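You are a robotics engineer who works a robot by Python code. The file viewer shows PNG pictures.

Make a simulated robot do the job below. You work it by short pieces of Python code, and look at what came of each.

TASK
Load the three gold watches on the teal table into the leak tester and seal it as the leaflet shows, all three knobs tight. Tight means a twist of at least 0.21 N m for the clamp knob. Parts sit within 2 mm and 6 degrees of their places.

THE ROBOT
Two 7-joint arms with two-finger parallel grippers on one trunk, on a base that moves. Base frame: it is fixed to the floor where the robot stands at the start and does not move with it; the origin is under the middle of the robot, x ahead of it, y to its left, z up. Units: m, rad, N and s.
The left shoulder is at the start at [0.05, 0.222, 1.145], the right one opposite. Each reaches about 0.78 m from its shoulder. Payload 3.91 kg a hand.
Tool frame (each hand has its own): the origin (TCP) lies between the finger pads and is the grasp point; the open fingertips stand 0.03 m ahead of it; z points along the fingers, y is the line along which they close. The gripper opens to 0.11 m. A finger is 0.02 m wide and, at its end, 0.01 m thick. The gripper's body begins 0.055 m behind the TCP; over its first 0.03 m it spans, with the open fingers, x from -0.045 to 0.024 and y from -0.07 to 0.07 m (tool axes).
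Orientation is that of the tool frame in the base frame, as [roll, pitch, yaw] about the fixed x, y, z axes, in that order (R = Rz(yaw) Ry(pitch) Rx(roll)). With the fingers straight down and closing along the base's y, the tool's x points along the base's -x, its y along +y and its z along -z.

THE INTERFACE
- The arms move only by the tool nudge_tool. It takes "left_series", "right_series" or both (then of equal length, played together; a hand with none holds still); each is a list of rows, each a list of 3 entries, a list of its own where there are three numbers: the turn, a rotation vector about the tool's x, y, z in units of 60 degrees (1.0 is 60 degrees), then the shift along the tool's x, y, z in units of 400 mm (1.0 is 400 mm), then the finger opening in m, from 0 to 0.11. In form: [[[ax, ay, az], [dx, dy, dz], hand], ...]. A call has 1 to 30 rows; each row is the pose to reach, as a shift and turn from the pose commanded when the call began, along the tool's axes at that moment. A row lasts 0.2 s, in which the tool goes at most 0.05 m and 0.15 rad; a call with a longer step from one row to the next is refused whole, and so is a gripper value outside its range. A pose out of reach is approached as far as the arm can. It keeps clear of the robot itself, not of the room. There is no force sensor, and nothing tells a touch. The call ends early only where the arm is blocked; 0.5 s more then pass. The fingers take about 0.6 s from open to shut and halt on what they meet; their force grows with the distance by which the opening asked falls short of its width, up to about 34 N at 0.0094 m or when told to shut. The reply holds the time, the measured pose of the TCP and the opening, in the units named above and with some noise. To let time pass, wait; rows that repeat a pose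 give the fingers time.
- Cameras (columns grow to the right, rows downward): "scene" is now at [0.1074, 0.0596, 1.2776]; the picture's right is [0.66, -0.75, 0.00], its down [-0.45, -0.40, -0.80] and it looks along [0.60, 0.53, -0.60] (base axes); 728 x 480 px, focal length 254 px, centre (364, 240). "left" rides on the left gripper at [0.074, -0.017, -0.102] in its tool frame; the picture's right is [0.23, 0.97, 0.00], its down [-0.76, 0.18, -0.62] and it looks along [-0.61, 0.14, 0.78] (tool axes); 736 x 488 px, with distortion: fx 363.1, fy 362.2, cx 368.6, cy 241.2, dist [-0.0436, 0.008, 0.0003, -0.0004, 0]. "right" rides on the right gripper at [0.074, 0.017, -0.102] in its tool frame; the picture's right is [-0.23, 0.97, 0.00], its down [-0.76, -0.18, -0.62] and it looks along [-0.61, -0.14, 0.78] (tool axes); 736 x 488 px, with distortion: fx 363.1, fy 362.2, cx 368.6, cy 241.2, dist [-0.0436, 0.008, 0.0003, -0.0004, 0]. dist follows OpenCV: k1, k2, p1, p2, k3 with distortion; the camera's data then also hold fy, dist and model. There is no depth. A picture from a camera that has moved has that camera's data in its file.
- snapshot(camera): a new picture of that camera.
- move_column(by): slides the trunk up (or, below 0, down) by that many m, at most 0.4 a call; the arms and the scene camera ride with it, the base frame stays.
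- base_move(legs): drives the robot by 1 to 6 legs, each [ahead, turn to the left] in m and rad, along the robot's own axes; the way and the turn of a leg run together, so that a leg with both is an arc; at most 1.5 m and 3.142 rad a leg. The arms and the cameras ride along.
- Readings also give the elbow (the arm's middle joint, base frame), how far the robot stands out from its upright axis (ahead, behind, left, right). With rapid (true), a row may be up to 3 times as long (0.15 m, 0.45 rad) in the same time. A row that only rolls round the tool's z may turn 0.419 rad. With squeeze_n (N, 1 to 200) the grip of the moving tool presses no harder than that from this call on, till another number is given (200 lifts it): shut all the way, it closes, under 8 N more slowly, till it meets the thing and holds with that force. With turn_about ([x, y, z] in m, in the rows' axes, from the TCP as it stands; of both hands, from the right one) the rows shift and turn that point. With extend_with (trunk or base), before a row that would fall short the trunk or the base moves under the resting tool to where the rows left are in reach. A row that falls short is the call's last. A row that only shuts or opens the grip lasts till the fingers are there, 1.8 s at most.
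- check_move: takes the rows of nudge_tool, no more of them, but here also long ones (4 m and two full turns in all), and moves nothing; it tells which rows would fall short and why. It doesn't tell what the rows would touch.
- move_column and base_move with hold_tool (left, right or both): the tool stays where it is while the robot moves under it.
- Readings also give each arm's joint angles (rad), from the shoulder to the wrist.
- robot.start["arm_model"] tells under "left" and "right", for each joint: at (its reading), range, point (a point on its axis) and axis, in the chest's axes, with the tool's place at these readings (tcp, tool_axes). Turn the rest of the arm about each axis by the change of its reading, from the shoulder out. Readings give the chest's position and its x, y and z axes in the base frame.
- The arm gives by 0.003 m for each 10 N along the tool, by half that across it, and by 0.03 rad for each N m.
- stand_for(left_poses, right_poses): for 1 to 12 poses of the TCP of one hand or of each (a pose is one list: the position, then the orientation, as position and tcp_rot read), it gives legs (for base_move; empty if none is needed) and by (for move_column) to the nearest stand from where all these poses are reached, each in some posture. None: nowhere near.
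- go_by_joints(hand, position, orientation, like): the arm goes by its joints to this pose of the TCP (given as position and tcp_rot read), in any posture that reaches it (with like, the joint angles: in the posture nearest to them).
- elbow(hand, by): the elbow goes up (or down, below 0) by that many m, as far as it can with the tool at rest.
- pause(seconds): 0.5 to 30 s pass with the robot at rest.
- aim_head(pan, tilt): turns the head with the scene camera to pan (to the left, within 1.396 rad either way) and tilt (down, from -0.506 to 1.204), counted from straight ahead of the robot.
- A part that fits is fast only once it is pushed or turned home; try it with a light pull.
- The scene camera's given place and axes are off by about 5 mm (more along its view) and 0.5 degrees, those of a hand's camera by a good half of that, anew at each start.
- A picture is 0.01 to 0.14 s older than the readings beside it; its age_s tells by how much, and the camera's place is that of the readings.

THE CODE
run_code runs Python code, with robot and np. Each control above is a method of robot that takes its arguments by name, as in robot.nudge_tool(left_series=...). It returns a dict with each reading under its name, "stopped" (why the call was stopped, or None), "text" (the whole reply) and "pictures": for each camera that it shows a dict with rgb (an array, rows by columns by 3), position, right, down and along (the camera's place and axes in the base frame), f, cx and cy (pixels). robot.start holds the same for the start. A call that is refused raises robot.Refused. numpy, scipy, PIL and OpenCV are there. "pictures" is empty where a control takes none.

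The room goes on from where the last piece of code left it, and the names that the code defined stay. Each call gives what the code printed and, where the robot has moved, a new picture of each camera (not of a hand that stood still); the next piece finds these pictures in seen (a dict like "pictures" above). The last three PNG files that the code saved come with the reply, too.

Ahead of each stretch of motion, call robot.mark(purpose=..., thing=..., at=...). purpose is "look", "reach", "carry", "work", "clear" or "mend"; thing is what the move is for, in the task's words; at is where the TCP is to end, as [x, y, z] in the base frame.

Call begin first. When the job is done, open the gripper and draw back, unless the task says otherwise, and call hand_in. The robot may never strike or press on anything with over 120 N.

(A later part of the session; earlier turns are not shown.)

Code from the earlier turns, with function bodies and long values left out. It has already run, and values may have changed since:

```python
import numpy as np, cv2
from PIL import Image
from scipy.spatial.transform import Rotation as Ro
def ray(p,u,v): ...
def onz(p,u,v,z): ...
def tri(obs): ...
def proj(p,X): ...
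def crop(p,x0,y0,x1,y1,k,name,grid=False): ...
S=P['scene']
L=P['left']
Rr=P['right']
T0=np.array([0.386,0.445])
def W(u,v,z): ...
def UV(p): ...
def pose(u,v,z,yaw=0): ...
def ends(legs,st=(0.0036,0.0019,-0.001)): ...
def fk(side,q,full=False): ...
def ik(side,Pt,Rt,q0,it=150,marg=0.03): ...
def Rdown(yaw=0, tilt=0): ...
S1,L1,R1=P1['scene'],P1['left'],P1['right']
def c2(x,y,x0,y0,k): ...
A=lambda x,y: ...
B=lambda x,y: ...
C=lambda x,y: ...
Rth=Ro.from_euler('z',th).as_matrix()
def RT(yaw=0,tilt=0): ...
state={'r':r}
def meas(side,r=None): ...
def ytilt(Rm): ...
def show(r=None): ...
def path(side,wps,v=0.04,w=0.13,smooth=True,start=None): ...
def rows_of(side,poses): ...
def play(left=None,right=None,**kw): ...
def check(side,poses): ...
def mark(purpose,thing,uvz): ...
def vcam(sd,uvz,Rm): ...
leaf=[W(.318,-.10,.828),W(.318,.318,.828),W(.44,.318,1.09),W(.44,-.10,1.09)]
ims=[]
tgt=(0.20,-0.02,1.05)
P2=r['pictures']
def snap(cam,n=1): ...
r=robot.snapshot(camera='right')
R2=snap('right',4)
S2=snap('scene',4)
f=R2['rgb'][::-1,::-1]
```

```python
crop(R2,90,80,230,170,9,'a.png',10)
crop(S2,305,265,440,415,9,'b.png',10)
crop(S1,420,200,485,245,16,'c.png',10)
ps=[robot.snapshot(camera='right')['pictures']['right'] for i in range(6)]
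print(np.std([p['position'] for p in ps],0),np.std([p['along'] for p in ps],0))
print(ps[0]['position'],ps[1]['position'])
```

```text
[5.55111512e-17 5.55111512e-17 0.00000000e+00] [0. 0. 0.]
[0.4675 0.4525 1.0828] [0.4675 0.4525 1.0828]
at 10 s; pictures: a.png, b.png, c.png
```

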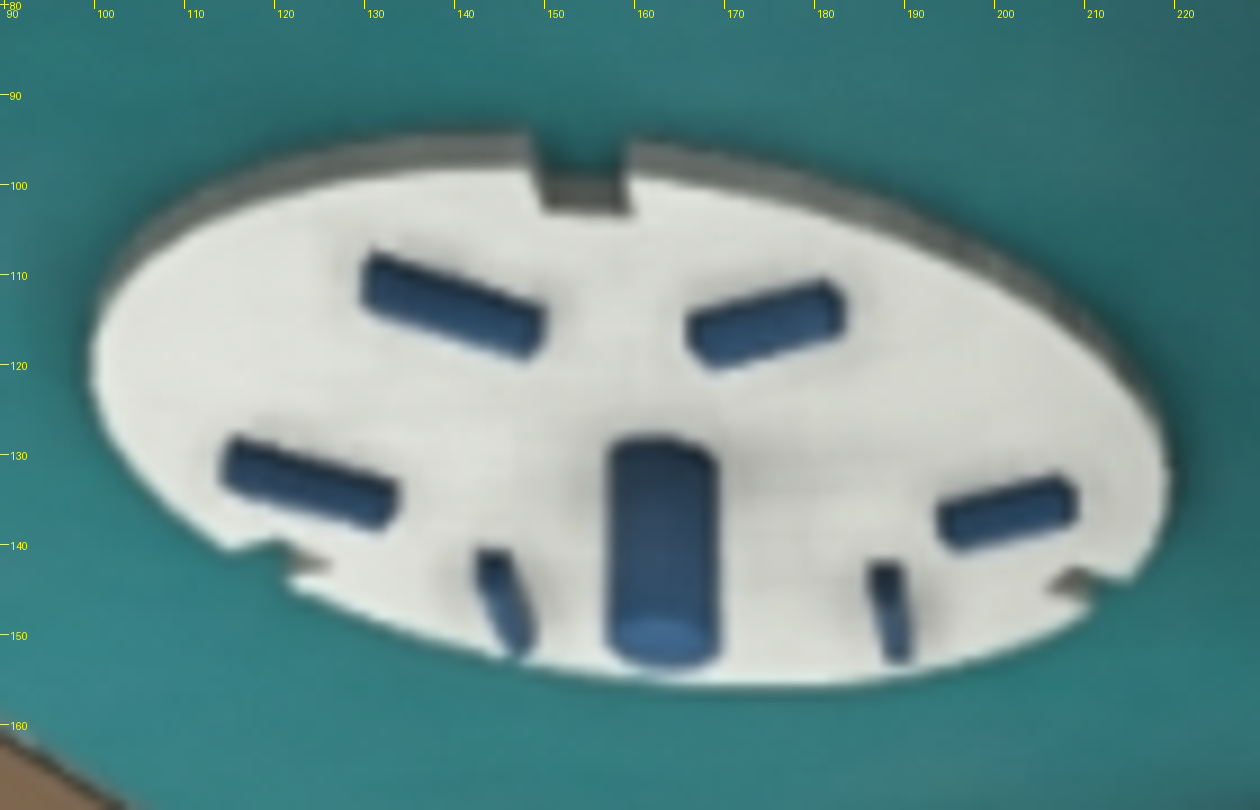

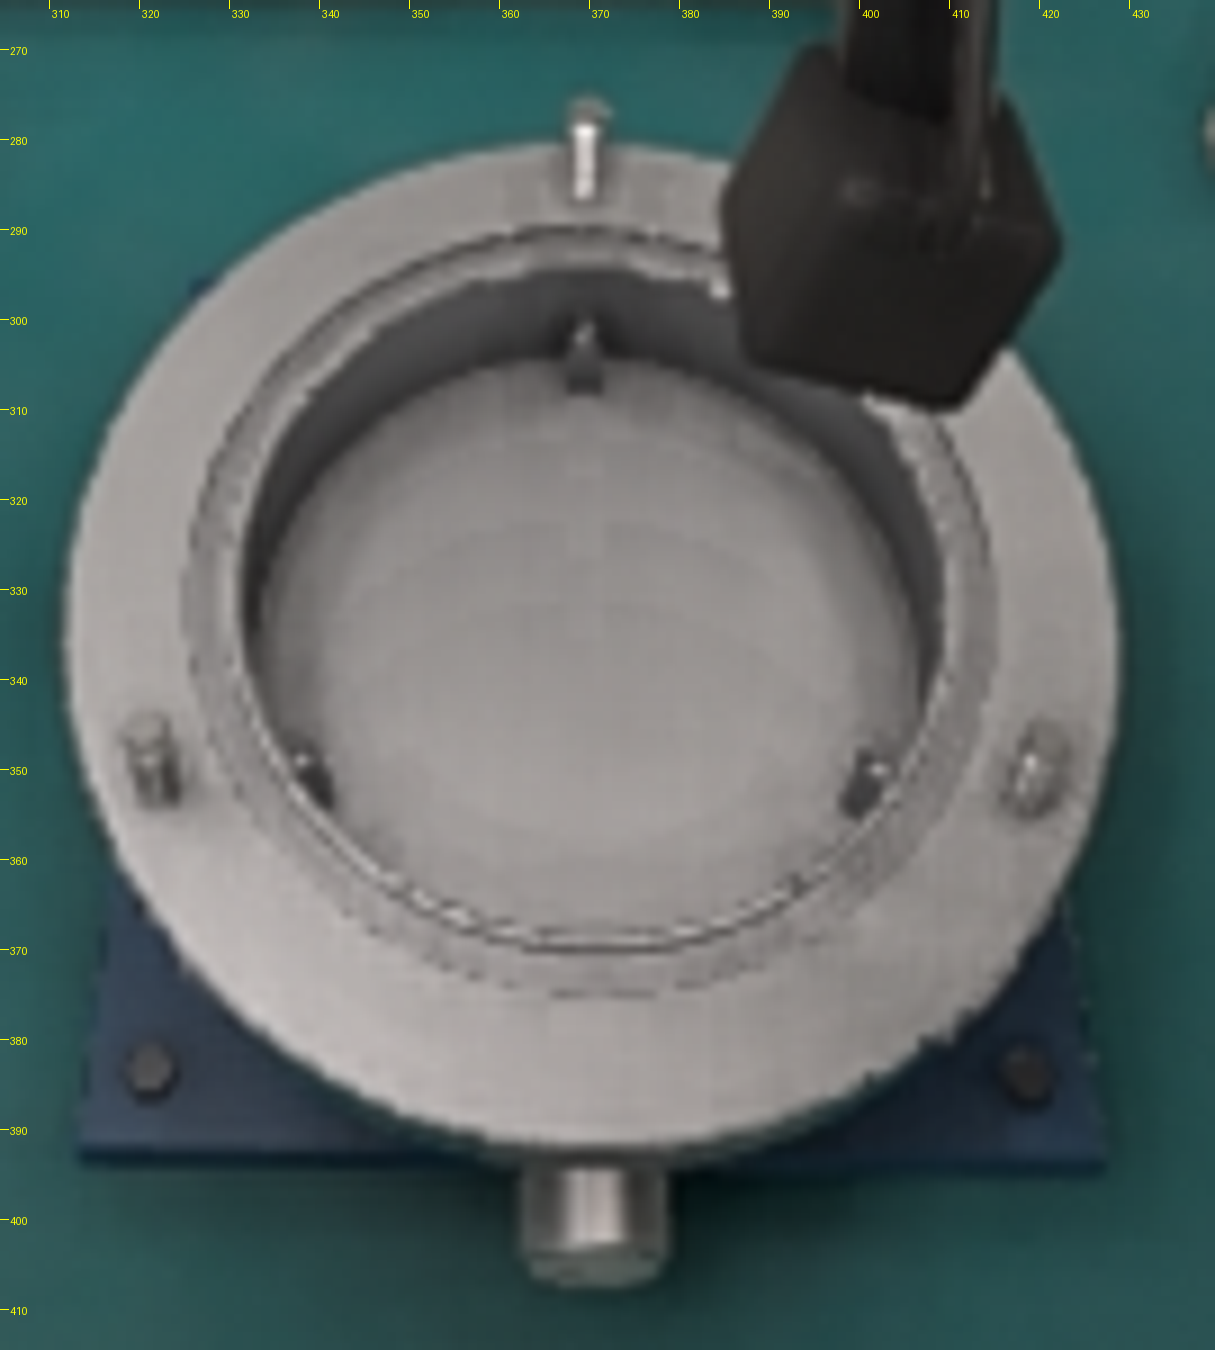

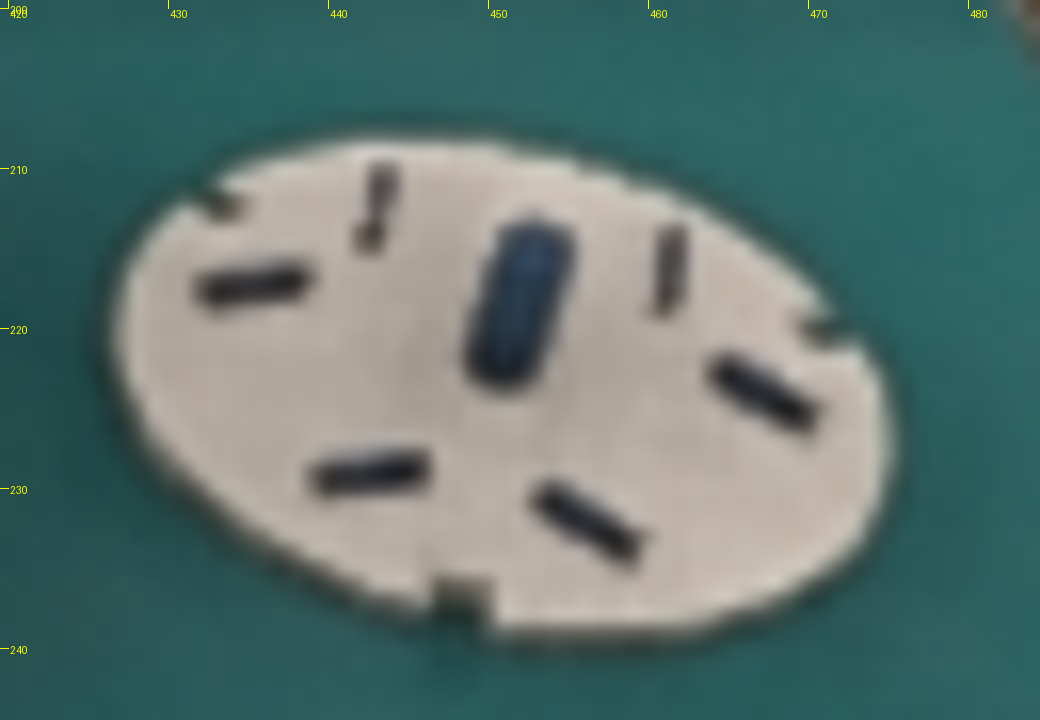

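```python
from scipy.optimize import least_squares
from scipy.ndimage import map_coordinates,gaussian_filter
print(np.abs(ps[0]['rgb'].astype(int)-ps[1]['rgb']).mean())
V={}
def addv(name,p,cam):
    p=dict(p);p['cam']=cam;V[name]=p
for n,p,c in [('S0',S,'scene'),('L0',L,'left'),('R0',Rr,'right'),('S1',S1,'scene'),('L1',L1,'left'),('R1',R1,'right'),('R2',R2,'right'),('S2',S2,'scene')]: addv(n,p,c)
PR={}   # name -> value
SG={}   # name -> (prior mean, sigma)
def par(n,v,sg=None):
    PR[n]=np.atleast_1d(np.array(v,float))
    if sg is not None: SG[n]=(PR[n].copy(),np.ones(len(PR[n]))*sg)
par('m_scene',np.zeros(6),np.array([.004,.004,.008,.007,.007,.007]))
for c in('left','right'): par('m_'+c,np.zeros(6),np.array([.0025,.0025,.004,.004,.004,.004]))
def cam(name,Q=None):
    Q=Q or PR;p=V[name];M=np.array([p['right'],p['down'],p['along']]).T
    U_,_,Vt=np.linalg.svd(M);M=U_@Vt
    m=Q['m_'+p['cam']]+Q.get('n_'+name,0)
    M2=M@Ro.from_rotvec(m[3:]).as_matrix()
    c={k:p[k] for k in('f','cx','cy','fy','dist','rgb') if k in p}
    c.update(position=p['position']+M@m[:3],right=M2[:,0],down=M2[:,1],along=M2[:,2]);return c
def WW(A):
    A=np.atleast_2d(A);return A@Rth.T+np.r_[T0,0]
def pj(name,uvz,Q=None): return proj(cam(name,Q),WW(uvz))
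def rays(c,px):
    px=np.atleast_2d(np.array(px,float))
    if 'dist' in c:
        K=np.array([[c['f'],0,c['cx']],[0,c['fy'],c['cy']],[0,0,1]]);xy=cv2.undistortPoints(px[:,None,:],K,np.array(c['dist'],float))[:,0]
    else: xy=(px-[c['cx'],c['cy']])/c['f']
    d=xy[:,:1]*c['right']+xy[:,1:]*c['down']+c['along']
    return UV(c['position']),d@Rth
def bp(name,px,z,Q=None):
    o,d=rays(cam(name,Q),px);return o+d*((z-o[2])/d[:,2:3])
def tr(obs):
    X,e=tri([(cam(n),u,v) for n,u,v in obs]);return UV(X).round(4),np.round(e,4)
OBS=[]  # (view, fn(Q)->Nx3, px Nx2, normals or None, sigma, tag)
def obs(view,fn,px,sg=0.5,nrm=None,tag=''):
    OBS.append((view,fn,np.atleast_2d(np.array(px,float)),nrm,sg,tag))
    if 'n_'+view not in PR: par('n_'+view,np.zeros(6),np.array([.0003]*3+[.0008]*3))
def resid1(o,Q,cams):
    v,fn,px,nrm,sg,tag=o
    d=proj(cams[v],WW(fn(Q)))-px
    return (d.ravel() if nrm is None else (d*nrm).sum(1))
def solve(free=None,use=None,verbose=True):
    O=[o for o in OBS if use is None or use(o)]
    vs=sorted({o[0] for o in O})
    names=[n for n in PR if (free is None or n in free) and not(n.startswith('n_') and n[2:] not in vs)]
    idx=np.cumsum([0]+[len(PR[n]) for n in names]);x0=np.concatenate([PR[n] for n in names])
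    class Tr(dict):
        def __getitem__(s_,k): s_.used.add(k);return dict.__getitem__(s_,k)
    deps=[]
    for o in O:
        t=Tr(PR);t.used=set();o[1](t);deps.append(t.used|{'m_'+V[o[0]]['cam'],'n_'+o[0]})
    def unpack(x):
        Q=dict(PR)
        for i,n in enumerate(names):Q[n]=x[idx[i]:idx[i+1]]
        return Q
    pri=[n for n in names if n in SG]
    x=x0.copy()
    for it in range(8):
        Q=unpack(x);cams={v:cam(v,Q) for v in vs}
        rs=[resid1(o,Q,cams)/o[4] for o in O];off=np.cumsum([0]+[len(a) for a in rs])
        J=np.zeros((off[-1],len(x)))
        for i,n in enumerate(names):
            js=[j for j in range(len(O)) if n in deps[j]]
            for k in range(len(PR[n])):
                Q2=dict(Q);Q2[n]=Q[n].copy();Q2[n][k]+=1e-6
                c2_={v:cam(v,Q2) for v in {O[j][0] for j in js}} if n[:2] in('m_','n_') else cams
                for j in js: J[off[j]:off[j+1],idx[i]+k]=(resid1(O[j],Q2,c2_)/O[j][4]-rs[j])/1e-6
        rr=np.concatenate(rs);w=1/np.maximum(1,np.abs(rr)/1.5)
        H=J.T@(J*w[:,None])+np.eye(len(x))*1e-1;g=J.T@(w*rr)
        for i,n in enumerate(names):
            if n in SG:
                sl=np.arange(idx[i],idx[i+1]);H[sl,sl]+=1/SG[n][1]**2;g[sl]+=(x[sl]-SG[n][0])/SG[n][1]**2
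        dx=-np.linalg.solve(H,g);x=x+dx
        if abs(dx).max()<1e-5:break
    Q=unpack(x);PR.update(Q);sd=np.sqrt(np.diag(np.linalg.inv(H)))
    SD={n:sd[idx[i]:idx[i+1]] for i,n in enumerate(names)}
    if verbose:
        for n in names:
            if (not n.startswith('n_') and (verbose is True)) or (verbose is not True and n in verbose): print(n,PR[n].round(4),'+-',SD[n].round(4))
        cams={v:cam(v) for v in vs}
        bad=[(o[0],o[5],round(float(np.sqrt(np.mean(resid1(o,PR,cams)**2))),2)) for o in O]
        print('rms px',np.round(np.mean([b[2] for b in bad]),2),'worst',sorted(bad,key=lambda b:-b[2])[:6])
    return SD
def rot2(a): return np.array([[np.cos(a),-np.sin(a)],[np.sin(a),np.cos(a)]])
def loc(o,xy,z):
    xy=np.atleast_2d(xy);q=xy@rot2(o[2]).T+o[:2];return np.c_[q,np.ones(len(q))*z]
def polar(r,a): a=np.atleast_1d(a);return np.c_[r*np.cos(a),r*np.sin(a)]
par('T',[0.14,-0.005,0.0]);par('zt',0.826,0.02);par('zpl',0.834);par('hpl',0.085);par('bolt',[0.075,0.837])
par('stud',[0.082,0.90]);par('zfl',0.877);par('rfl',0.095);par('rgo',0.072);par('rbo',0.062);par('zfo',0.84)
def fbolt(sx,sy): return lambda Q:loc(Q['T'],[sx*Q['bolt'][0],sy*Q['bolt'][0]],Q['bolt'][1])
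def fpl(sx,sy): return lambda Q:loc(Q['T'],[sx*Q['hpl'][0],sy*Q['hpl'][0]],Q['zpl'][0])
def fstud(i): return lambda Q:loc(Q['T'],polar(Q['stud'][0],i*2*np.pi/3),Q['stud'][1])
D=lambda x,y:c2(x,y,305,265,9);E=lambda x,y:c2(x,y,0,20,5);F=lambda x,y:c2(x,y,200,80,5)
obs('S2',fbolt(-1,1),D(151,1067),tag='b');obs('S2',fbolt(-1,-1),D(1029,1075),tag='b')
obs('R1',fbolt(-1,1),C(985,199),tag='b');obs('R1',fbolt(-1,-1),C(181,295),tag='b')
obs('L1',fbolt(-1,1),E(950,391),tag='b');obs('L1',fbolt(-1,-1),E(222,154),tag='b')
obs('S2',fpl(-1,1),D(77,1152),.7,tag='p');obs('S2',fpl(-1,-1),D(1108,1160),.7,tag='p')
obs('R1',fpl(-1,1),C(1044,121),.7,tag='p');obs('R1',fpl(-1,-1),C(108,237),.7,tag='p');obs('R1',fpl(1,1),C(1094,953),.7,tag='p')
obs('L1',fpl(-1,1),E(1008,358),.7,tag='p');obs('L1',fpl(-1,-1),E(164,79),.7,tag='p')
obs('S2',fstud(0),D(588,110),tag='s');obs('S2',fstud(1),D(148,735),.8,tag='s');obs('S2',fstud(2),D(1044,742),.8,tag='s')
obs('R1',fstud(0),C(700,1135),tag='s');obs('R1',fstud(1),C(997,483),tag='s');obs('R1',fstud(2),C(138,576),tag='s')
obs('L1',fstud(1),E(820,629),tag='s');obs('L1',fstud(2),E(39,390),tag='s')
def pt(name,init,ob,sg=.5):
    if name not in PR: par(name,init)
    for v,u,vv in ob: obs(v,lambda Q,n=name:Q[n][None,:],[u,vv],sg,tag=name)
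Gg=lambda x,y:c2(x,y,280,100,5);H2=lambda x,y:c2(x,y,90,80,9);I1=lambda x,y:c2(x,y,420,200,16)
pt('k1',[.06,-.265,.845],[('S2',*B(829,1053)),('R1',27.5,77),('S0',*Gg(768,864))],.7)
pt('k2',[.27,.166,.845],[('S2',*A(638,486)),('R1',469.5,214),('L1',*F(234,859)),('S0',*Gg(143,528))],.7)
pt('lidk',[.13,.22,.865],[('S2',*A(357,785)),('R1',547.5,99),('L1',*F(521,577)),('L0',*c2(925,452,400,180,4))],.7)
pt('post',[.46,-.22,.865],[('S1',*I1(537,240)),('R2',*H2(664,642)),('S0',*Gg(751,458))],.6)
pt('notch0',[.41,-.21,.83],[('S1',*I1(463,578)),('R2',*H2(588,214))],.6)
pt('leafBR',[.32,-.1,.83],[('S2',411.5,263),('R1',267,255),('S0',388,213.5),('R2',224,18)],1)
obs('S0',fstud(0),Gg(363,525),.7,tag='s');obs('S0',fstud(2),Gg(419,660),.7,tag='s');obs('S0',fbolt(-1,-1),Gg(402,790),.7,tag='b')
obs('L0',fbolt(-1,-1),c2(127,411,400,180,4),tag='b')
solve(free=[n for n in PR if n not in('zt','zfl','rfl','rgo','rbo','zfo')]);
```

```text
2.8348219588976002
m_scene [ 0.0005  0.0016  0.0029 -0.0119  0.0026  0.0008] +- [0.0023 0.0021 0.0017 0.0029 0.0033 0.003 ]
m_left [ 0.0001  0.0004  0.0053  0.0004 -0.0028  0.006 ] +- [0.0017 0.0017 0.0015 0.0028 0.0024 0.002 ]
m_right [ 0.0023  0.0001 -0.0026 -0.0024 -0.0008  0.0021] +- [0.0017 0.0017 0.0015 0.0029 0.0028 0.0023]
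T [ 0.1442 -0.0059 -0.0053] +- [0.0018 0.0017 0.0024]
zpl [0.8288] +- [0.0018]
hpl [0.0873] +- [0.0003]
bolt [0.0759 0.8313] +- [0.0003 0.0017]
stud [0.0862 0.8918] +- [0.0004 0.0017]
k1 [ 0.0595 -0.27    0.8362] +- [0.0018 0.0023 0.0022]
k2 [0.2688 0.166  0.8391] +- [0.003  0.0019 0.003 ]
lidk [0.1282 0.2231 0.8636] +- [0.0021 0.0018 0.0024]
post [ 0.46   -0.2265  0.8561] +- [0.0047 0.003  0.0033]
notch0 [ 0.4079 -0.2081  0.8303] +- [0.0108 0.0061 0.0087]
leafBR [ 0.3194 -0.1038  0.8246] +- [0.0046 0.0024 0.0047]
rms px 0.28 worst [('S2', 'leafBR', 0.72), ('S2', 's', 0.62), ('S2', 's', 0.55), ('R1', 'p', 0.52), ('L1', 'p', 0.52), ('S2', 'k2', 0.52)]
at 10 s; pictures: none, as the robot has not moved
```

```python
def overlay(view,curves,box,k,name,dots=(),gain=None):
    x0,y0,x1,y1=box;im=V[view]['rgb'][y0:y1,x0:x1]
    if gain: im=np.clip(255*(im/255.)**gain,0,255).astype(np.uint8)
    im=cv2.resize(np.ascontiguousarray(im),None,fx=k,fy=k,interpolation=cv2.INTER_CUBIC)
    cols=[(255,0,0),(255,255,0),(255,0,255),(0,255,0),(0,128,255),(255,128,0)]
    for i,cv in enumerate(curves):
        q=(pj(view,cv)-[x0,y0]+.5)*k-.5
        for a in q:
            if np.all(np.abs(a)<1e4): cv2.circle(im,(int(round(a[0]*4)),int(round(a[1]*4))),5,cols[i%6],-1,cv2.LINE_AA,2)
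    for d in dots:
        a=(np.array(d)-[x0,y0]+.5)*k-.5;cv2.circle(im,(int(round(a[0])),int(round(a[1]))),2,(0,255,255),-1)
    if name: Image.fromarray(im).save(name)
    return im
def circ(o,r,z,n=72): return loc(np.r_[o[:2],0],polar(r,np.arange(n)*2*np.pi/n),z)
def edges(view,fn,ts,rng=3,sign=0,chan=None,sg=0.5,minc=4,tag='',mode='grad',add=True,keep=None):
    """fn(Q,ts)->Nx3 curve; looks for the edge along the image normal"""
    ts=np.array(ts,float);q=pj(view,fn(PR,ts));q2=pj(view,fn(PR,ts+1e-4))
    t=q2-q;t/=np.linalg.norm(t,axis=1)[:,None];n=np.c_[t[:,1],-t[:,0]]
    im=V[view]['rgb'].astype(float);g=im.mean(2) if chan is None else im@np.array(chan,float)
    g=gaussian_filter(g,0.5);ss=np.arange(-rng-1,rng+1.01,0.1);out=[];ok=[]
    for i in range(len(ts)):
        if not(3<q[i,0]<g.shape[1]-4 and 3<q[i,1]<g.shape[0]-4): continue
        pr=np.mean([map_coordinates(g,(q[i]+j*t[i]+ss[:,None]*n[i]).T[::-1],order=3,prefilter=False,mode='nearest') for j in(-1,0,1)],0)
        if mode=='grad':
            d=np.gradient(pr,ss);d=np.abs(d) if sign==0 else d*sign
        else: d=np.gradient(np.gradient(pr,ss),ss)*(-sign or 1)
        d=d[10:-10];j=np.argmax(d)
        if d[j]<minc or j in(0,len(d)-1): continue
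        p=q[i]+ss[10+j]*n[i]
        if keep is not None and not keep(p): continue
        out.append(p);ok.append(i)
    if add and ok:
        tt=ts[ok];obs(view,lambda Q,tt=tt:fn(Q,tt),out,sg*max(1,np.sqrt(len(ok)/12)),n[ok],tag)
    return np.array(out)
def fc(o,r,z): return lambda Q,t:loc(np.r_[Q[o][:2],0],polar(Q[r][0],t),Q[z][0])
def drop(f): OBS[:]=[o for o in OBS if not f(o)]
PR['zfl'][:]=0.867;PR['rfl'][:]=0.098;PR['rgo'][:]=0.076;PR['rbo'][:]=0.065;PR['zfo'][:]=0.835
T=PR['T']
cs=[circ(T,PR[r][0],PR[z][0]) for r,z in[('rfl','zfl'),('rgo','zfl'),('rbo','zfl'),('rbo','zfo')]]
overlay('R1',cs,(190,0,420,240),5,'a.png',gain=2.5);overlay('L1',cs,(0,20,220,240),5,'b.png',gain=1.5);overlay('S2',cs,(305,265,440,415),8,'c.png');
```

```text
at 10 s; pictures: a.png, b.png, c.png
```

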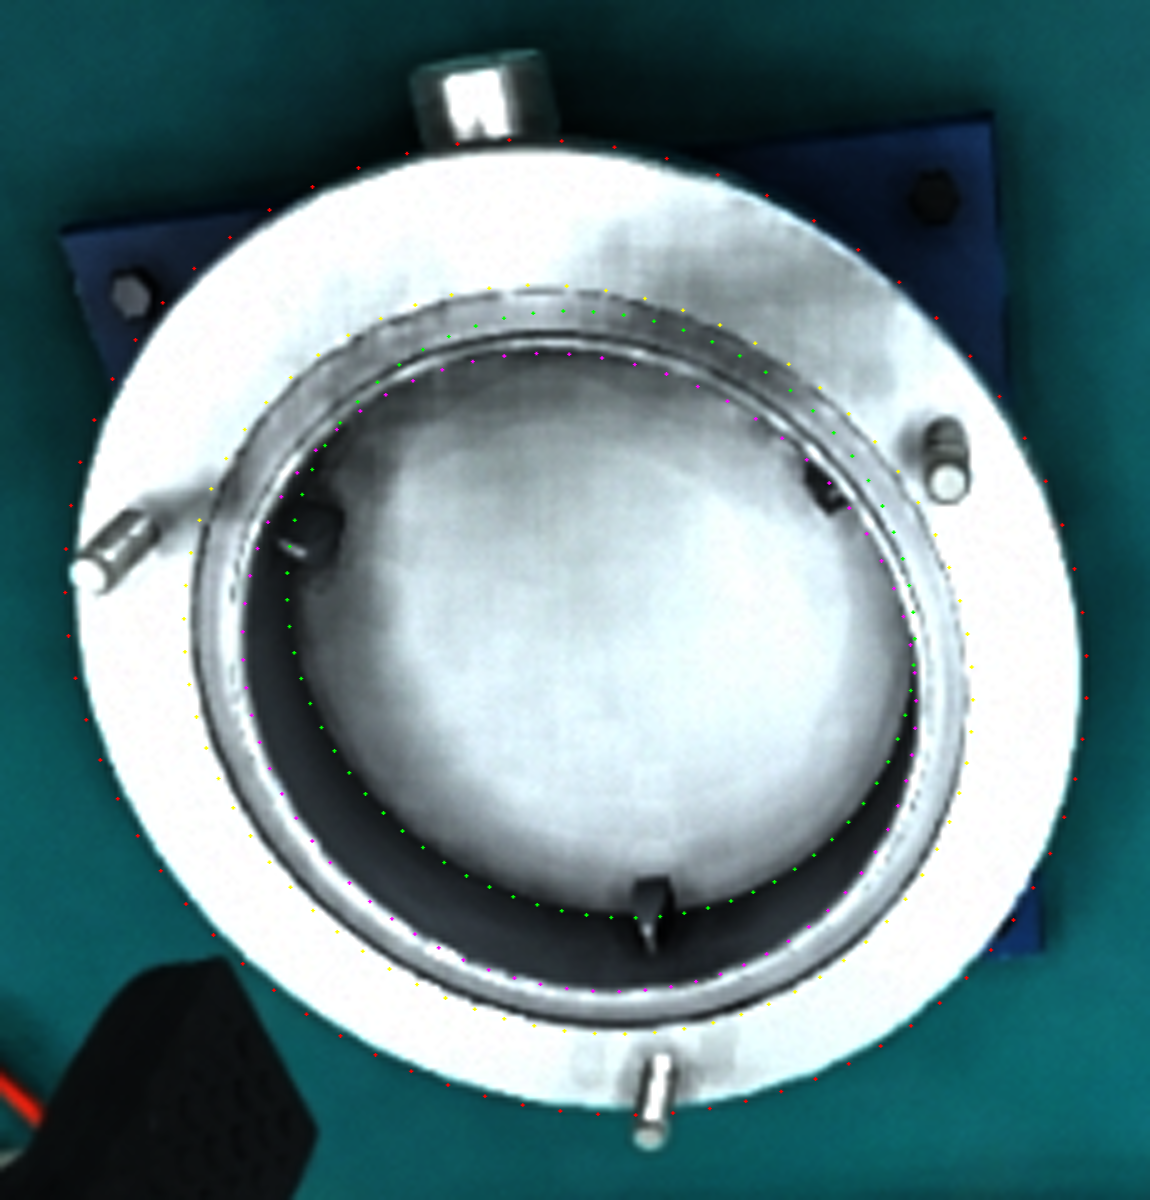

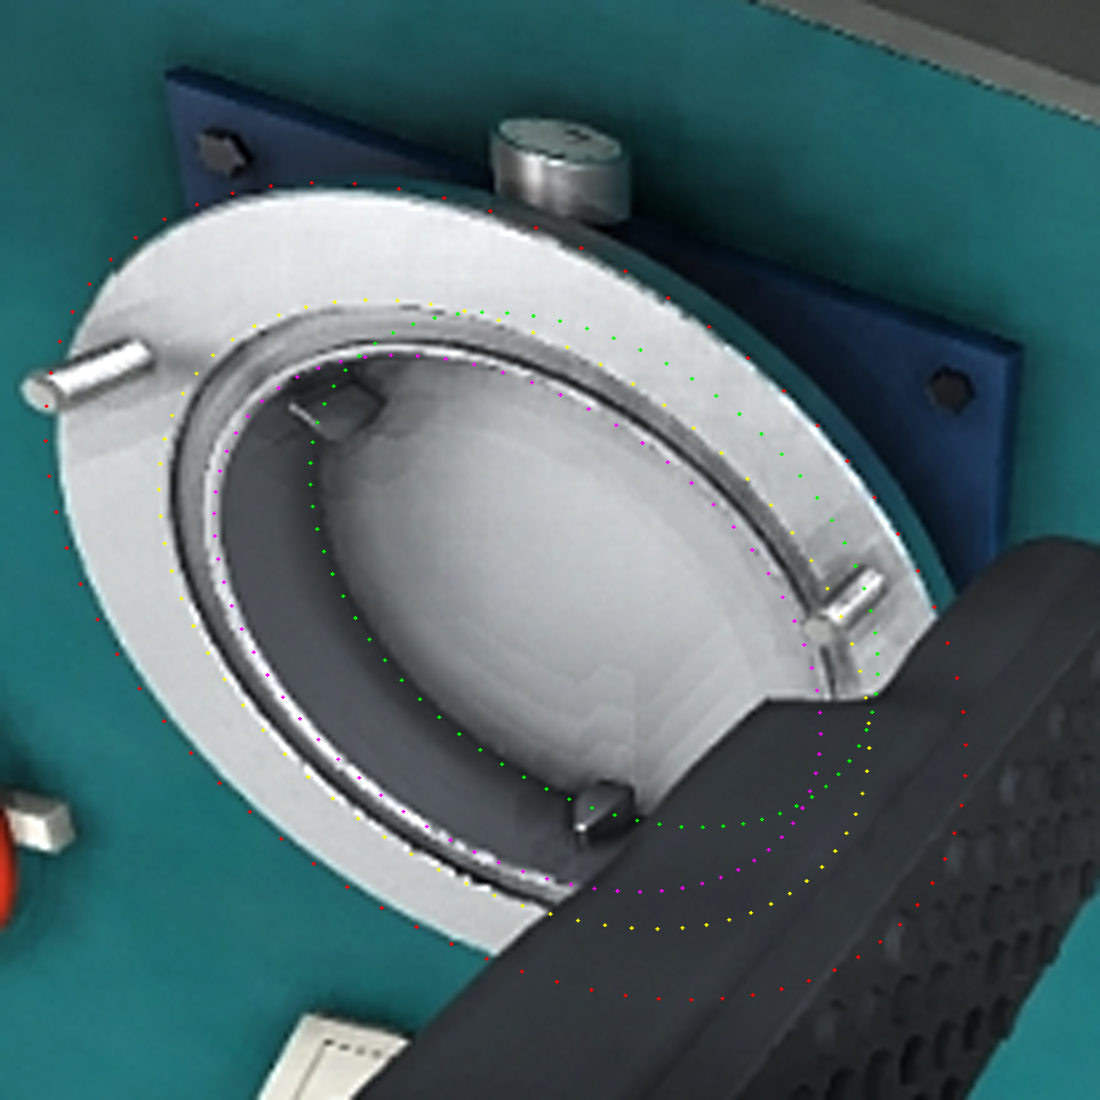

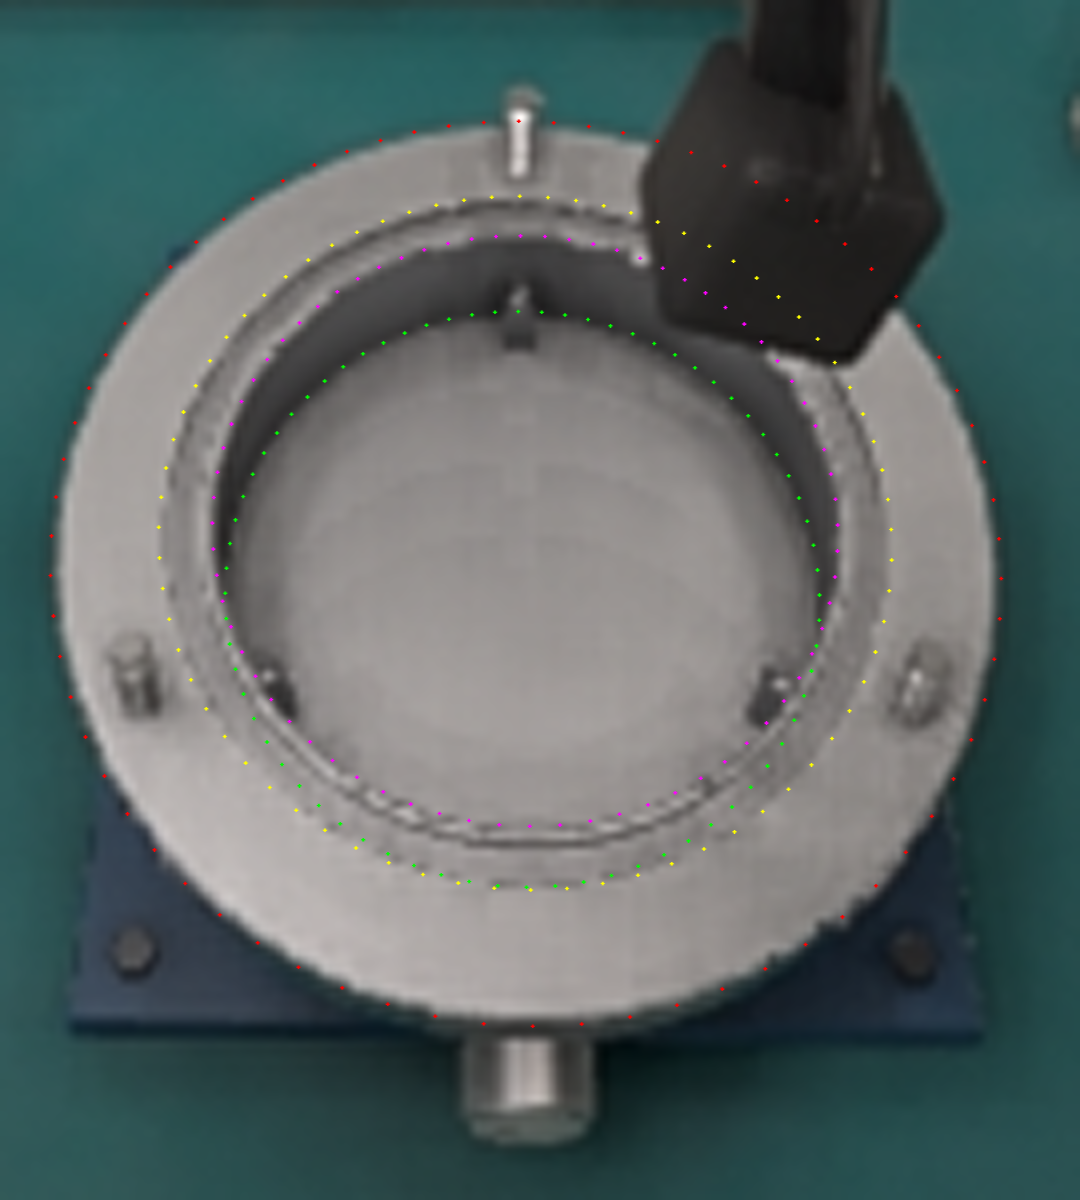

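```python
dg=np.radians
def angs(*rs,step=5): return dg(np.concatenate([np.arange(a,b,step) for a,b in rs]))
RED=[1,0,0]
edges('R1',fc('T','rfl','zfl'),angs((10,225),(255,350)),3,chan=RED,tag='fl')
edges('L1',fc('T','rfl','zfl'),angs((130,228),(255,350)),3,chan=RED,tag='fl')
edges('S2',fc('T','rfl','zfl'),angs((10,160),(200,300)),2,chan=RED,tag='fl')
edges('S0',fc('T','rfl','zfl'),angs((-100,-10),(10,40)),2,chan=RED,tag='fl')
edges('R1',fc('T','rbo','zfl'),angs((-100,50)),2,tag='bo')
edges('L1',fc('T','rbo','zfl'),angs((-120,0)),2,tag='bo')
edges('S2',fc('T','rbo','zfl'),angs((-15,90),(-90,-50)),2,tag='bo')
edges('R1',fc('T','rbo','zfo'),angs((-80,-10),(10,60)),3,tag='fo',sg=1)
edges('L1',fc('T','rbo','zfo'),angs((-90,-15)),3,tag='fo',sg=1)
edges('S2',fc('T','rbo','zfo'),angs((-60,-10),(10,60)),2,tag='fo',sg=1)
# tray
par('Y',[0.46,-0.2265,np.pi-0.3]);par('rY',0.062);par('zY',0.827);par('zpost',0.857);par('rn',0.054)
drop(lambda o:o[5] in('post','notch0'));PR.pop('post');PR.pop('notch0')
fpost=lambda Q:np.array([[Q['Y'][0],Q['Y'][1],Q['zpost'][0]]])
for v,p in [('S1',I1(537,240)),('R2',H2(664,642)),('S0',Gg(751,458))]: obs(v,fpost,p,.6,tag='post')
fn_=lambda i:(lambda Q:loc(Q['Y'],polar(Q['rn'][0],i*2*np.pi/3),Q['zY'][0]))
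obs('S1',fn_(0),I1(463,578),.6,tag='n');obs('R2',fn_(0),H2(588,214),.5,tag='n')
obs('R2',fn_(1),H2(305,551),.7,tag='n');obs('R2',fn_(2),H2(1062,579),.7,tag='n')
solve(free=[n for n in PR if n not in('zt','rgo','rY')],verbose=['Y','zY','rn','zpost'])
def fY(Q,t): return loc(Q['Y'],polar(Q['rY'][0],t),Q['zY'][0])
for it in range(2):
    drop(lambda o:o[5]=='Y')
    for v in('R2','S1','S0'): edges(v,fY,angs((12,108),(132,228),(252,348)),4 if it==0 and v=='R2' else 2,chan=RED,tag='Y')
    solve(free=[n for n in PR if n not in('zt','rgo')],verbose=(it==1))
overlay('R2',[fY(PR,angs((0,360))),np.vstack([fn_(i)(PR) for i in range(3)]),fpost(PR)],(90,80,230,170),8,'a.png');
```

```text
Y [ 0.4605 -0.2272  2.8034] +- [0.0044 0.0028 0.008 ]
zY [0.8296] +- [0.0033]
zpost [0.8561] +- [0.0031]
rn [0.0545] +- [0.0008]
rms px 0.27 worst [('S2', 'leafBR', 0.72), ('L1', 's', 0.66), ('S2', 's', 0.58), ('S2', 's', 0.5), ('L0', 'lidk', 0.49), ('L1', 'lidk', 0.48)]
m_scene [-0.0007  0.0001  0.003  -0.0141  0.0061 -0.0015] +- [0.0021 0.0019 0.0015 0.0023 0.0027 0.0026]
m_left [ 0.0003  0.0004  0.0048 -0.0002 -0.0043  0.006 ] +- [0.0016 0.0016 0.0014 0.0023 0.0021 0.0018]
m_right [ 0.002   0.0009 -0.0028 -0.0012 -0.0015  0.0021] +- [0.0016 0.0016 0.0013 0.0024 0.0026 0.002 ]
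T [ 0.1446 -0.0066 -0.005 ] +- [0.0015 0.0017 0.0022]
zpl [0.8289] +- [0.0016]
hpl [0.0875] +- [0.0003]
bolt [0.0761 0.8315] +- [0.0002 0.0015]
stud [0.0863 0.8919] +- [0.0003 0.0015]
zfl [0.8662] +- [0.0015]
rfl [0.0969] +- [0.0003]
rbo [0.065] +- [0.0002]
zfo [0.8322] +- [0.0016]
k1 [ 0.0595 -0.2711  0.8369] +- [0.0016 0.0022 0.0021]
k2 [0.2696 0.1653 0.8386] +- [0.0028 0.0018 0.0029]
lidk [0.1285 0.2226 0.8635] +- [0.0018 0.0017 0.0022]
leafBR [ 0.32   -0.1047  0.8241] +- [0.0045 0.0023 0.0046]
Y [ 0.4645 -0.2296  2.8037] +- [0.0027 0.0022 0.0077]
rY [0.0631] +- [0.0004]
zY [0.8267] +- [0.0021]
zpost [0.8535] +- [0.0021]
rn [0.0552] +- [0.0006]
rms px 0.28 worst [('S2', 'leafBR', 0.84), ('L1', 's', 0.65), ('S2', 's', 0.59), ('S0', 'fl', 0.49), ('S2', 's', 0.48), ('L0', 'lidk', 0.48)]
at 10 s; pictures: a.png
```

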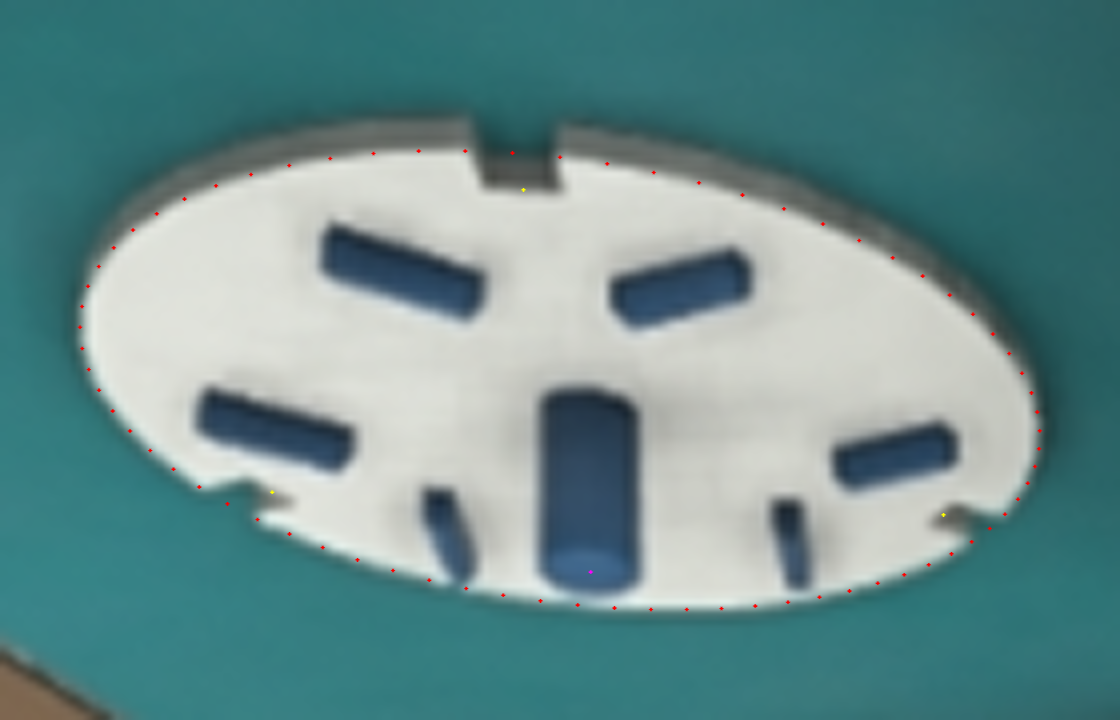

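```python
def RT(yaw=0,tilt=0,roll=0): return Rth@(Ro.from_euler('z',yaw)*Ro.from_euler('x',roll)).as_matrix()@Rdown(0,tilt)
def chest():
    r=state['r'];return np.array(r['chest position']),np.array(r['chest axes']).T
def ikw(side,uvz,Rm,q0=None,dz=0):
    c,Cx=chest();q,e=ik(side,Cx.T@(W(*uvz)-c-[0,0,dz]),Cx.T@Rm,q0 if q0 is not None else state['r'][side+'_joint angles'])
    return q,e
ims=[]
for uvz,yaw,tilt,roll in [((0.455,-0.23,0.93),-0.05,0.2,0),((0.47,-0.21,0.96),0,0.3,0.45),((0.48,-0.21,0.95),0,0.35,0.7),((0.47,-0.22,0.98),0.1,0.3,0.6)]:
    Rm=RT(yaw,tilt,roll);c=vcam('right',uvz,Rm);im=R1['rgb'].copy()
    o=UV(c['position'])
    for u in np.arange(.45,.601,.025):
        for v in np.arange(-.3,.351,.025):
            X=np.array([u,v,.83]);d=X-o
            # leaflet plane u=0.32+0.45*(z-0.822)
            f0=o[0]-.32-.45*(o[2]-.822);f1=X[0]-.32-.45*(X[2]-.822);hid=False
            if f0*f1<0:
                Y_=o+d*f0/(f0-f1);hid=Y_[1]>-.105 and Y_[2]<1.09
            q=proj(c,W(*X))[0]
            if (W(*X)-c['position'])@c['along']>0.05 and abs(q).max()<2000: cv2.circle(im,tuple(map(int,q)),3,(0,0,0) if hid else((255,0,0) if v>-.08 else(0,255,0)),-1)
    ims.append(im);q,e=ikw('right',uvz,Rm,[1.3,.4,-1.4,.8,-2,1.2,-2.6]);print(o.round(3),q.round(2),round(e,4))
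Image.fromarray(np.vstack([np.hstack(ims[:2]),np.hstack(ims[2:])])).save('a.png')
```

```text
[ 0.364 -0.209  1.015] [ 1.39  0.65 -1.33  1.04 -1.86  1.44 -2.6 ] 0.0
[ 0.37  -0.228  1.035] [ 1.3   0.73 -1.11  1.02 -1.58  1.26 -2.75] 0.0
[ 0.376 -0.243  1.015] [ 1.19  0.74 -0.99  0.94 -1.39  1.15 -2.89] 0.0001
[ 0.373 -0.259  1.052] [ 1.31  0.72 -1.03  0.88 -1.41  1.34 -2.97] 0.0001
at 10 s; pictures: a.png
```

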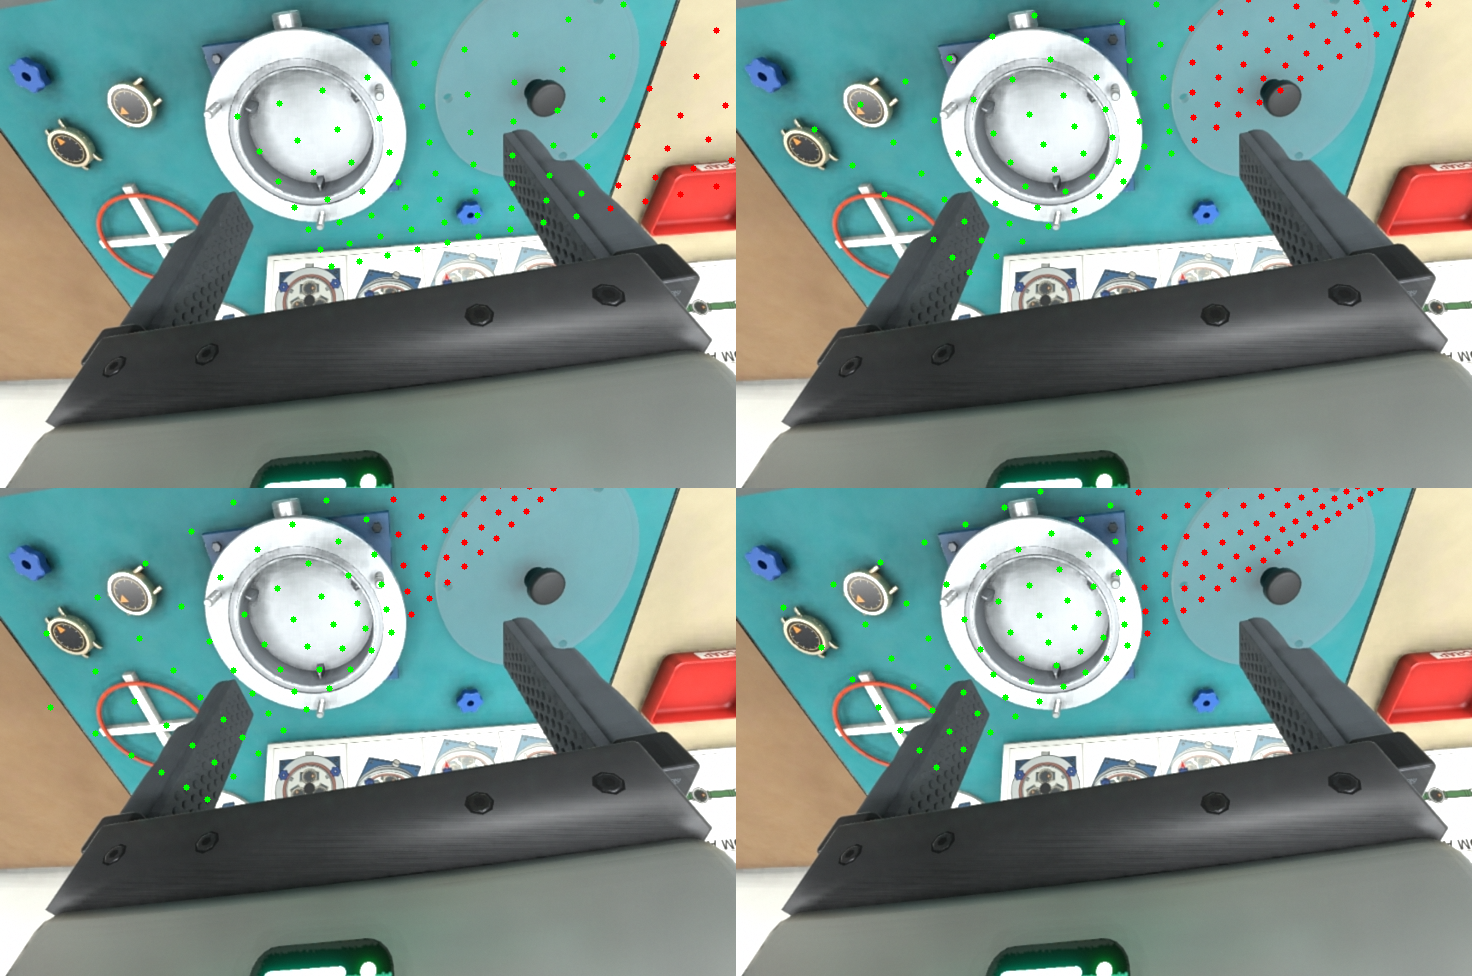

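```python
ims=[]
for uvz,yaw,tilt,roll in [((0.44,-0.21,0.98),0,0.1,0.5),((0.43,-0.21,0.99),0,0.05,0.6),((0.45,-0.21,0.97),0,0.12,0.55),((0.42,-0.21,1.0),0,0.0,0.5)]:
    Rm=RT(yaw,tilt,roll);c=vcam('right',uvz,Rm);im=R1['rgb'].copy()
    o=UV(c['position'])
    for u in np.arange(.40,.601,.025):
        for v in np.arange(-.3,.351,.025):
            X=np.array([u,v,.83]);d=X-o
            f0=o[0]-.32-.45*(o[2]-.822);f1=X[0]-.32-.45*(X[2]-.822);hid=False
            if f0*f1<0:
                Y_=o+d*f0/(f0-f1);hid=Y_[1]>-.105 and Y_[2]<1.09
            q=proj(c,W(*X))[0]
            if (W(*X)-c['position'])@c['along']>0.05 and abs(q).max()<2000: cv2.circle(im,tuple(map(int,q)),3,(0,0,0) if hid else((255,0,0) if v>-.08 else(0,255,0)),-1)
    ims.append(im);q,e=ikw('right',uvz,Rm,[1.3,.4,-1.4,.8,-2,1.2,-2.6]);print(o.round(3),q.round(2),round(e,4))
    print(check('right',path('right',[((0.29,-0.2,1.02),RT(0.1,0.4,0.2),0.08),(uvz,Rm,0.045)])))
Image.fromarray(np.vstack([np.hstack(ims[:2]),np.hstack(ims[2:])])).save('a.png')
```

```text
[ 0.357 -0.241  1.071] [ 1.35  0.72 -1.09  0.96 -1.46  1.49 -2.8 ] 0.0
every row is in reach
[ 0.351 -0.252  1.08 ] [ 1.34  0.73 -1.05  0.94 -1.37  1.53 -2.83] 0.0001
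every row is in reach
[ 0.365 -0.244  1.058] [ 1.33  0.69 -1.07  0.89 -1.44  1.45 -2.86] 0.0
every row is in reach
[ 0.346 -0.244  1.097] [ 1.39  0.72 -1.09  0.96 -1.42  1.62 -2.78] 0.0
every row is in reach
at 10 s; pictures: scene, a.png
```

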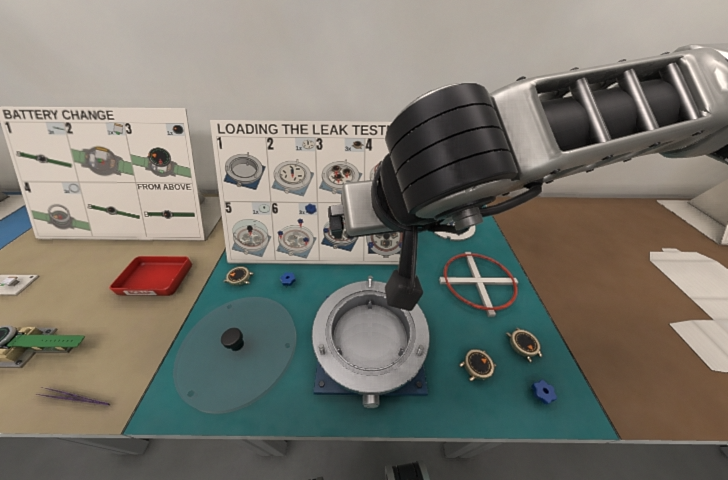

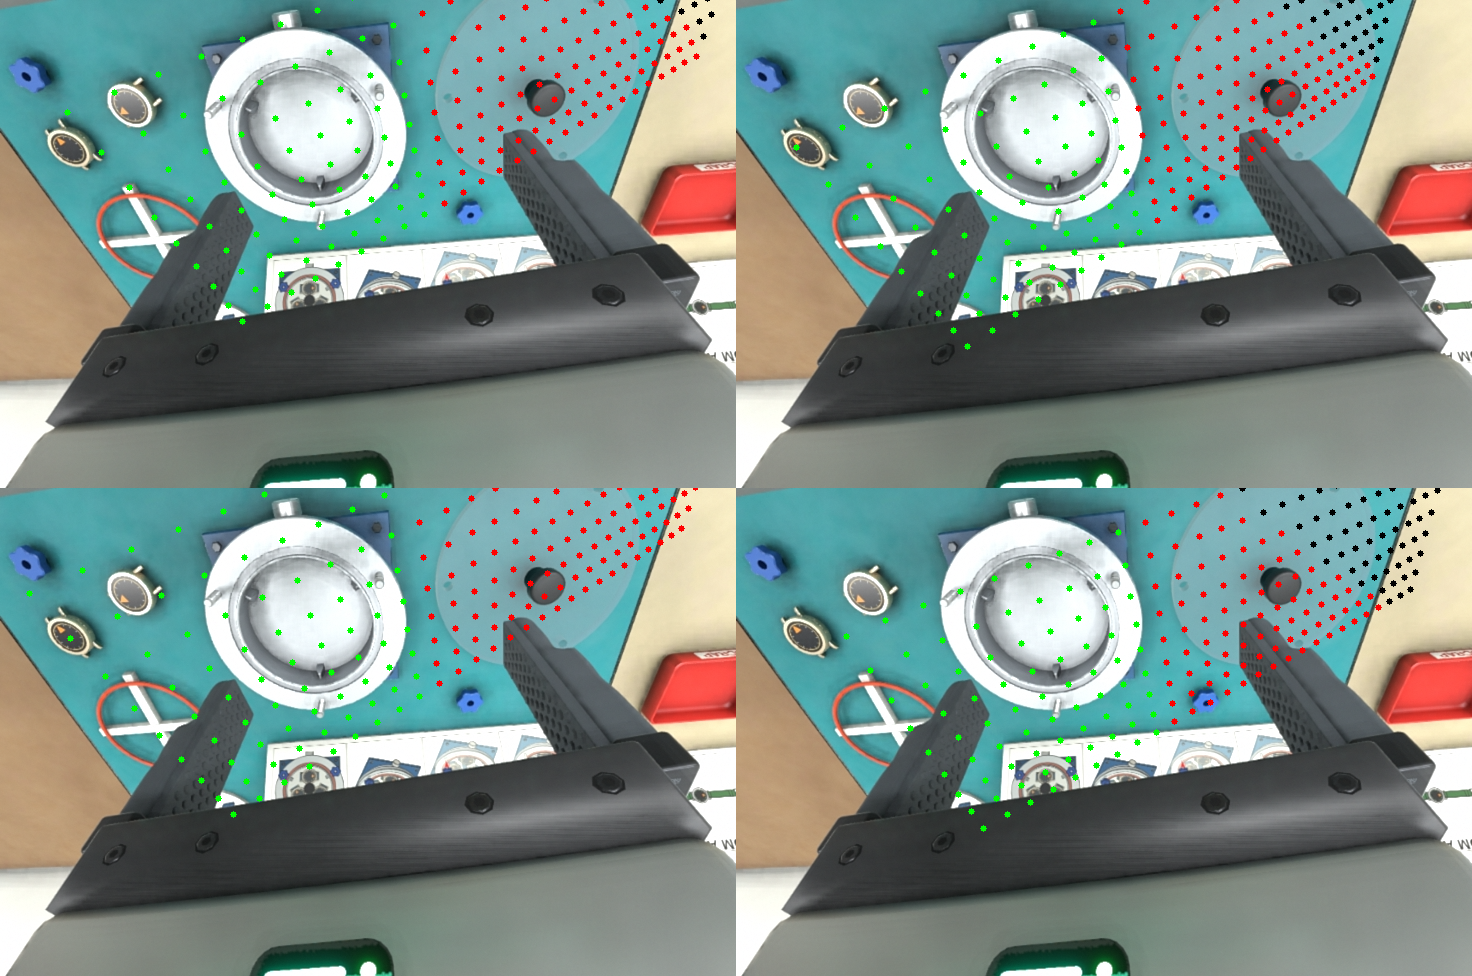

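```python
tgt=(0.445,-0.215,0.975)
mark('reach','the watch tray',tgt)
r=play(right=path('right',[((0.26,-0.15,1.03),RT(0.13,0.48,0.17),0.09),((0.32,-0.2,1.012),RT(0.08,0.34,0.3),0.075),(tgt,RT(0,0.1,0.52),0.05)]));show()
addv('R3',snap('right',3),'right');addv('S3',snap('scene',3),'scene')
```

```text
left uvz [-0.0511  0.2419  1.1496] yaw,tilt,roll [0.124 0.001 0.001] w 0.1101 err mm [0. 0. 0.] rot [0. 0. 0.] q [0.276, 2.119, 0.674, 2.48, -0.492, 1.62, -2.079]
right uvz [ 0.4468 -0.2156  0.9747] yaw,tilt,roll [0.008 0.088 0.52 ] w 0.0498 err mm [ 1.8 -0.6 -0.3] rot [ 0.    -0.001  0.007] q [1.522, 0.731, -1.478, 0.88, -1.159, 1.363, -2.894]
t 12.7 stopped None chest z 1.143
at 13 s; pictures: scene, right
```

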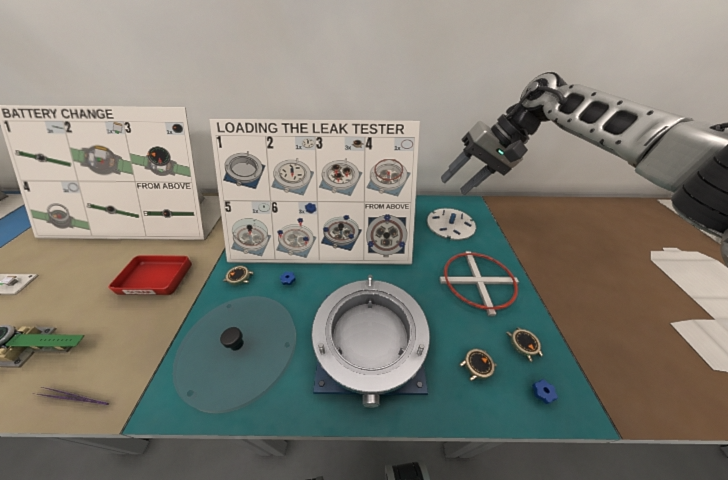

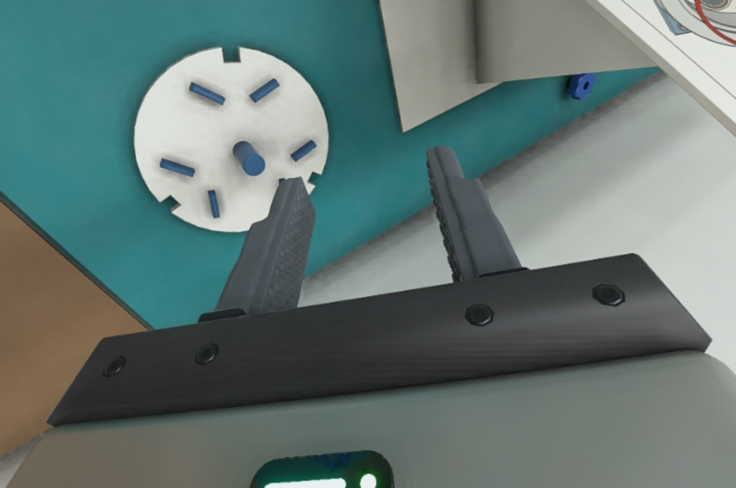

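```python
crop(V['R3'],360,0,736,200,4,'a.png',True)
crop(V['R3'],120,30,350,250,5,'b.png',True)
print('knob',bp('R3',[584,87],0.838))
print('foot',bp('R3',[[405,132],[382,0],[497,84]],0.825))
print('rib',bp('R3',[[478,83],[477,0]],0.826))
print('table back',bp('R3',[[305,277],[660,71],[150,328]],0.822))
```

```text
knob [[0.55538336 0.11804164 0.838     ]]
foot [[ 0.51184513 -0.10214001  0.825     ]
 [ 0.41225084 -0.10187477  0.825     ]
 [ 0.51130009  0.00368131  0.825     ]]
rib [[ 0.50088865 -0.02037905  0.826     ]
 [ 0.43569955 -0.01900952  0.826     ]]
table back [[ 0.60245014 -0.23315339  0.822     ]
 [ 0.61011348  0.30870888  0.822     ]
 [ 0.56316948 -0.359257    0.822     ]]
at 13 s; pictures: a.png, b.png
```

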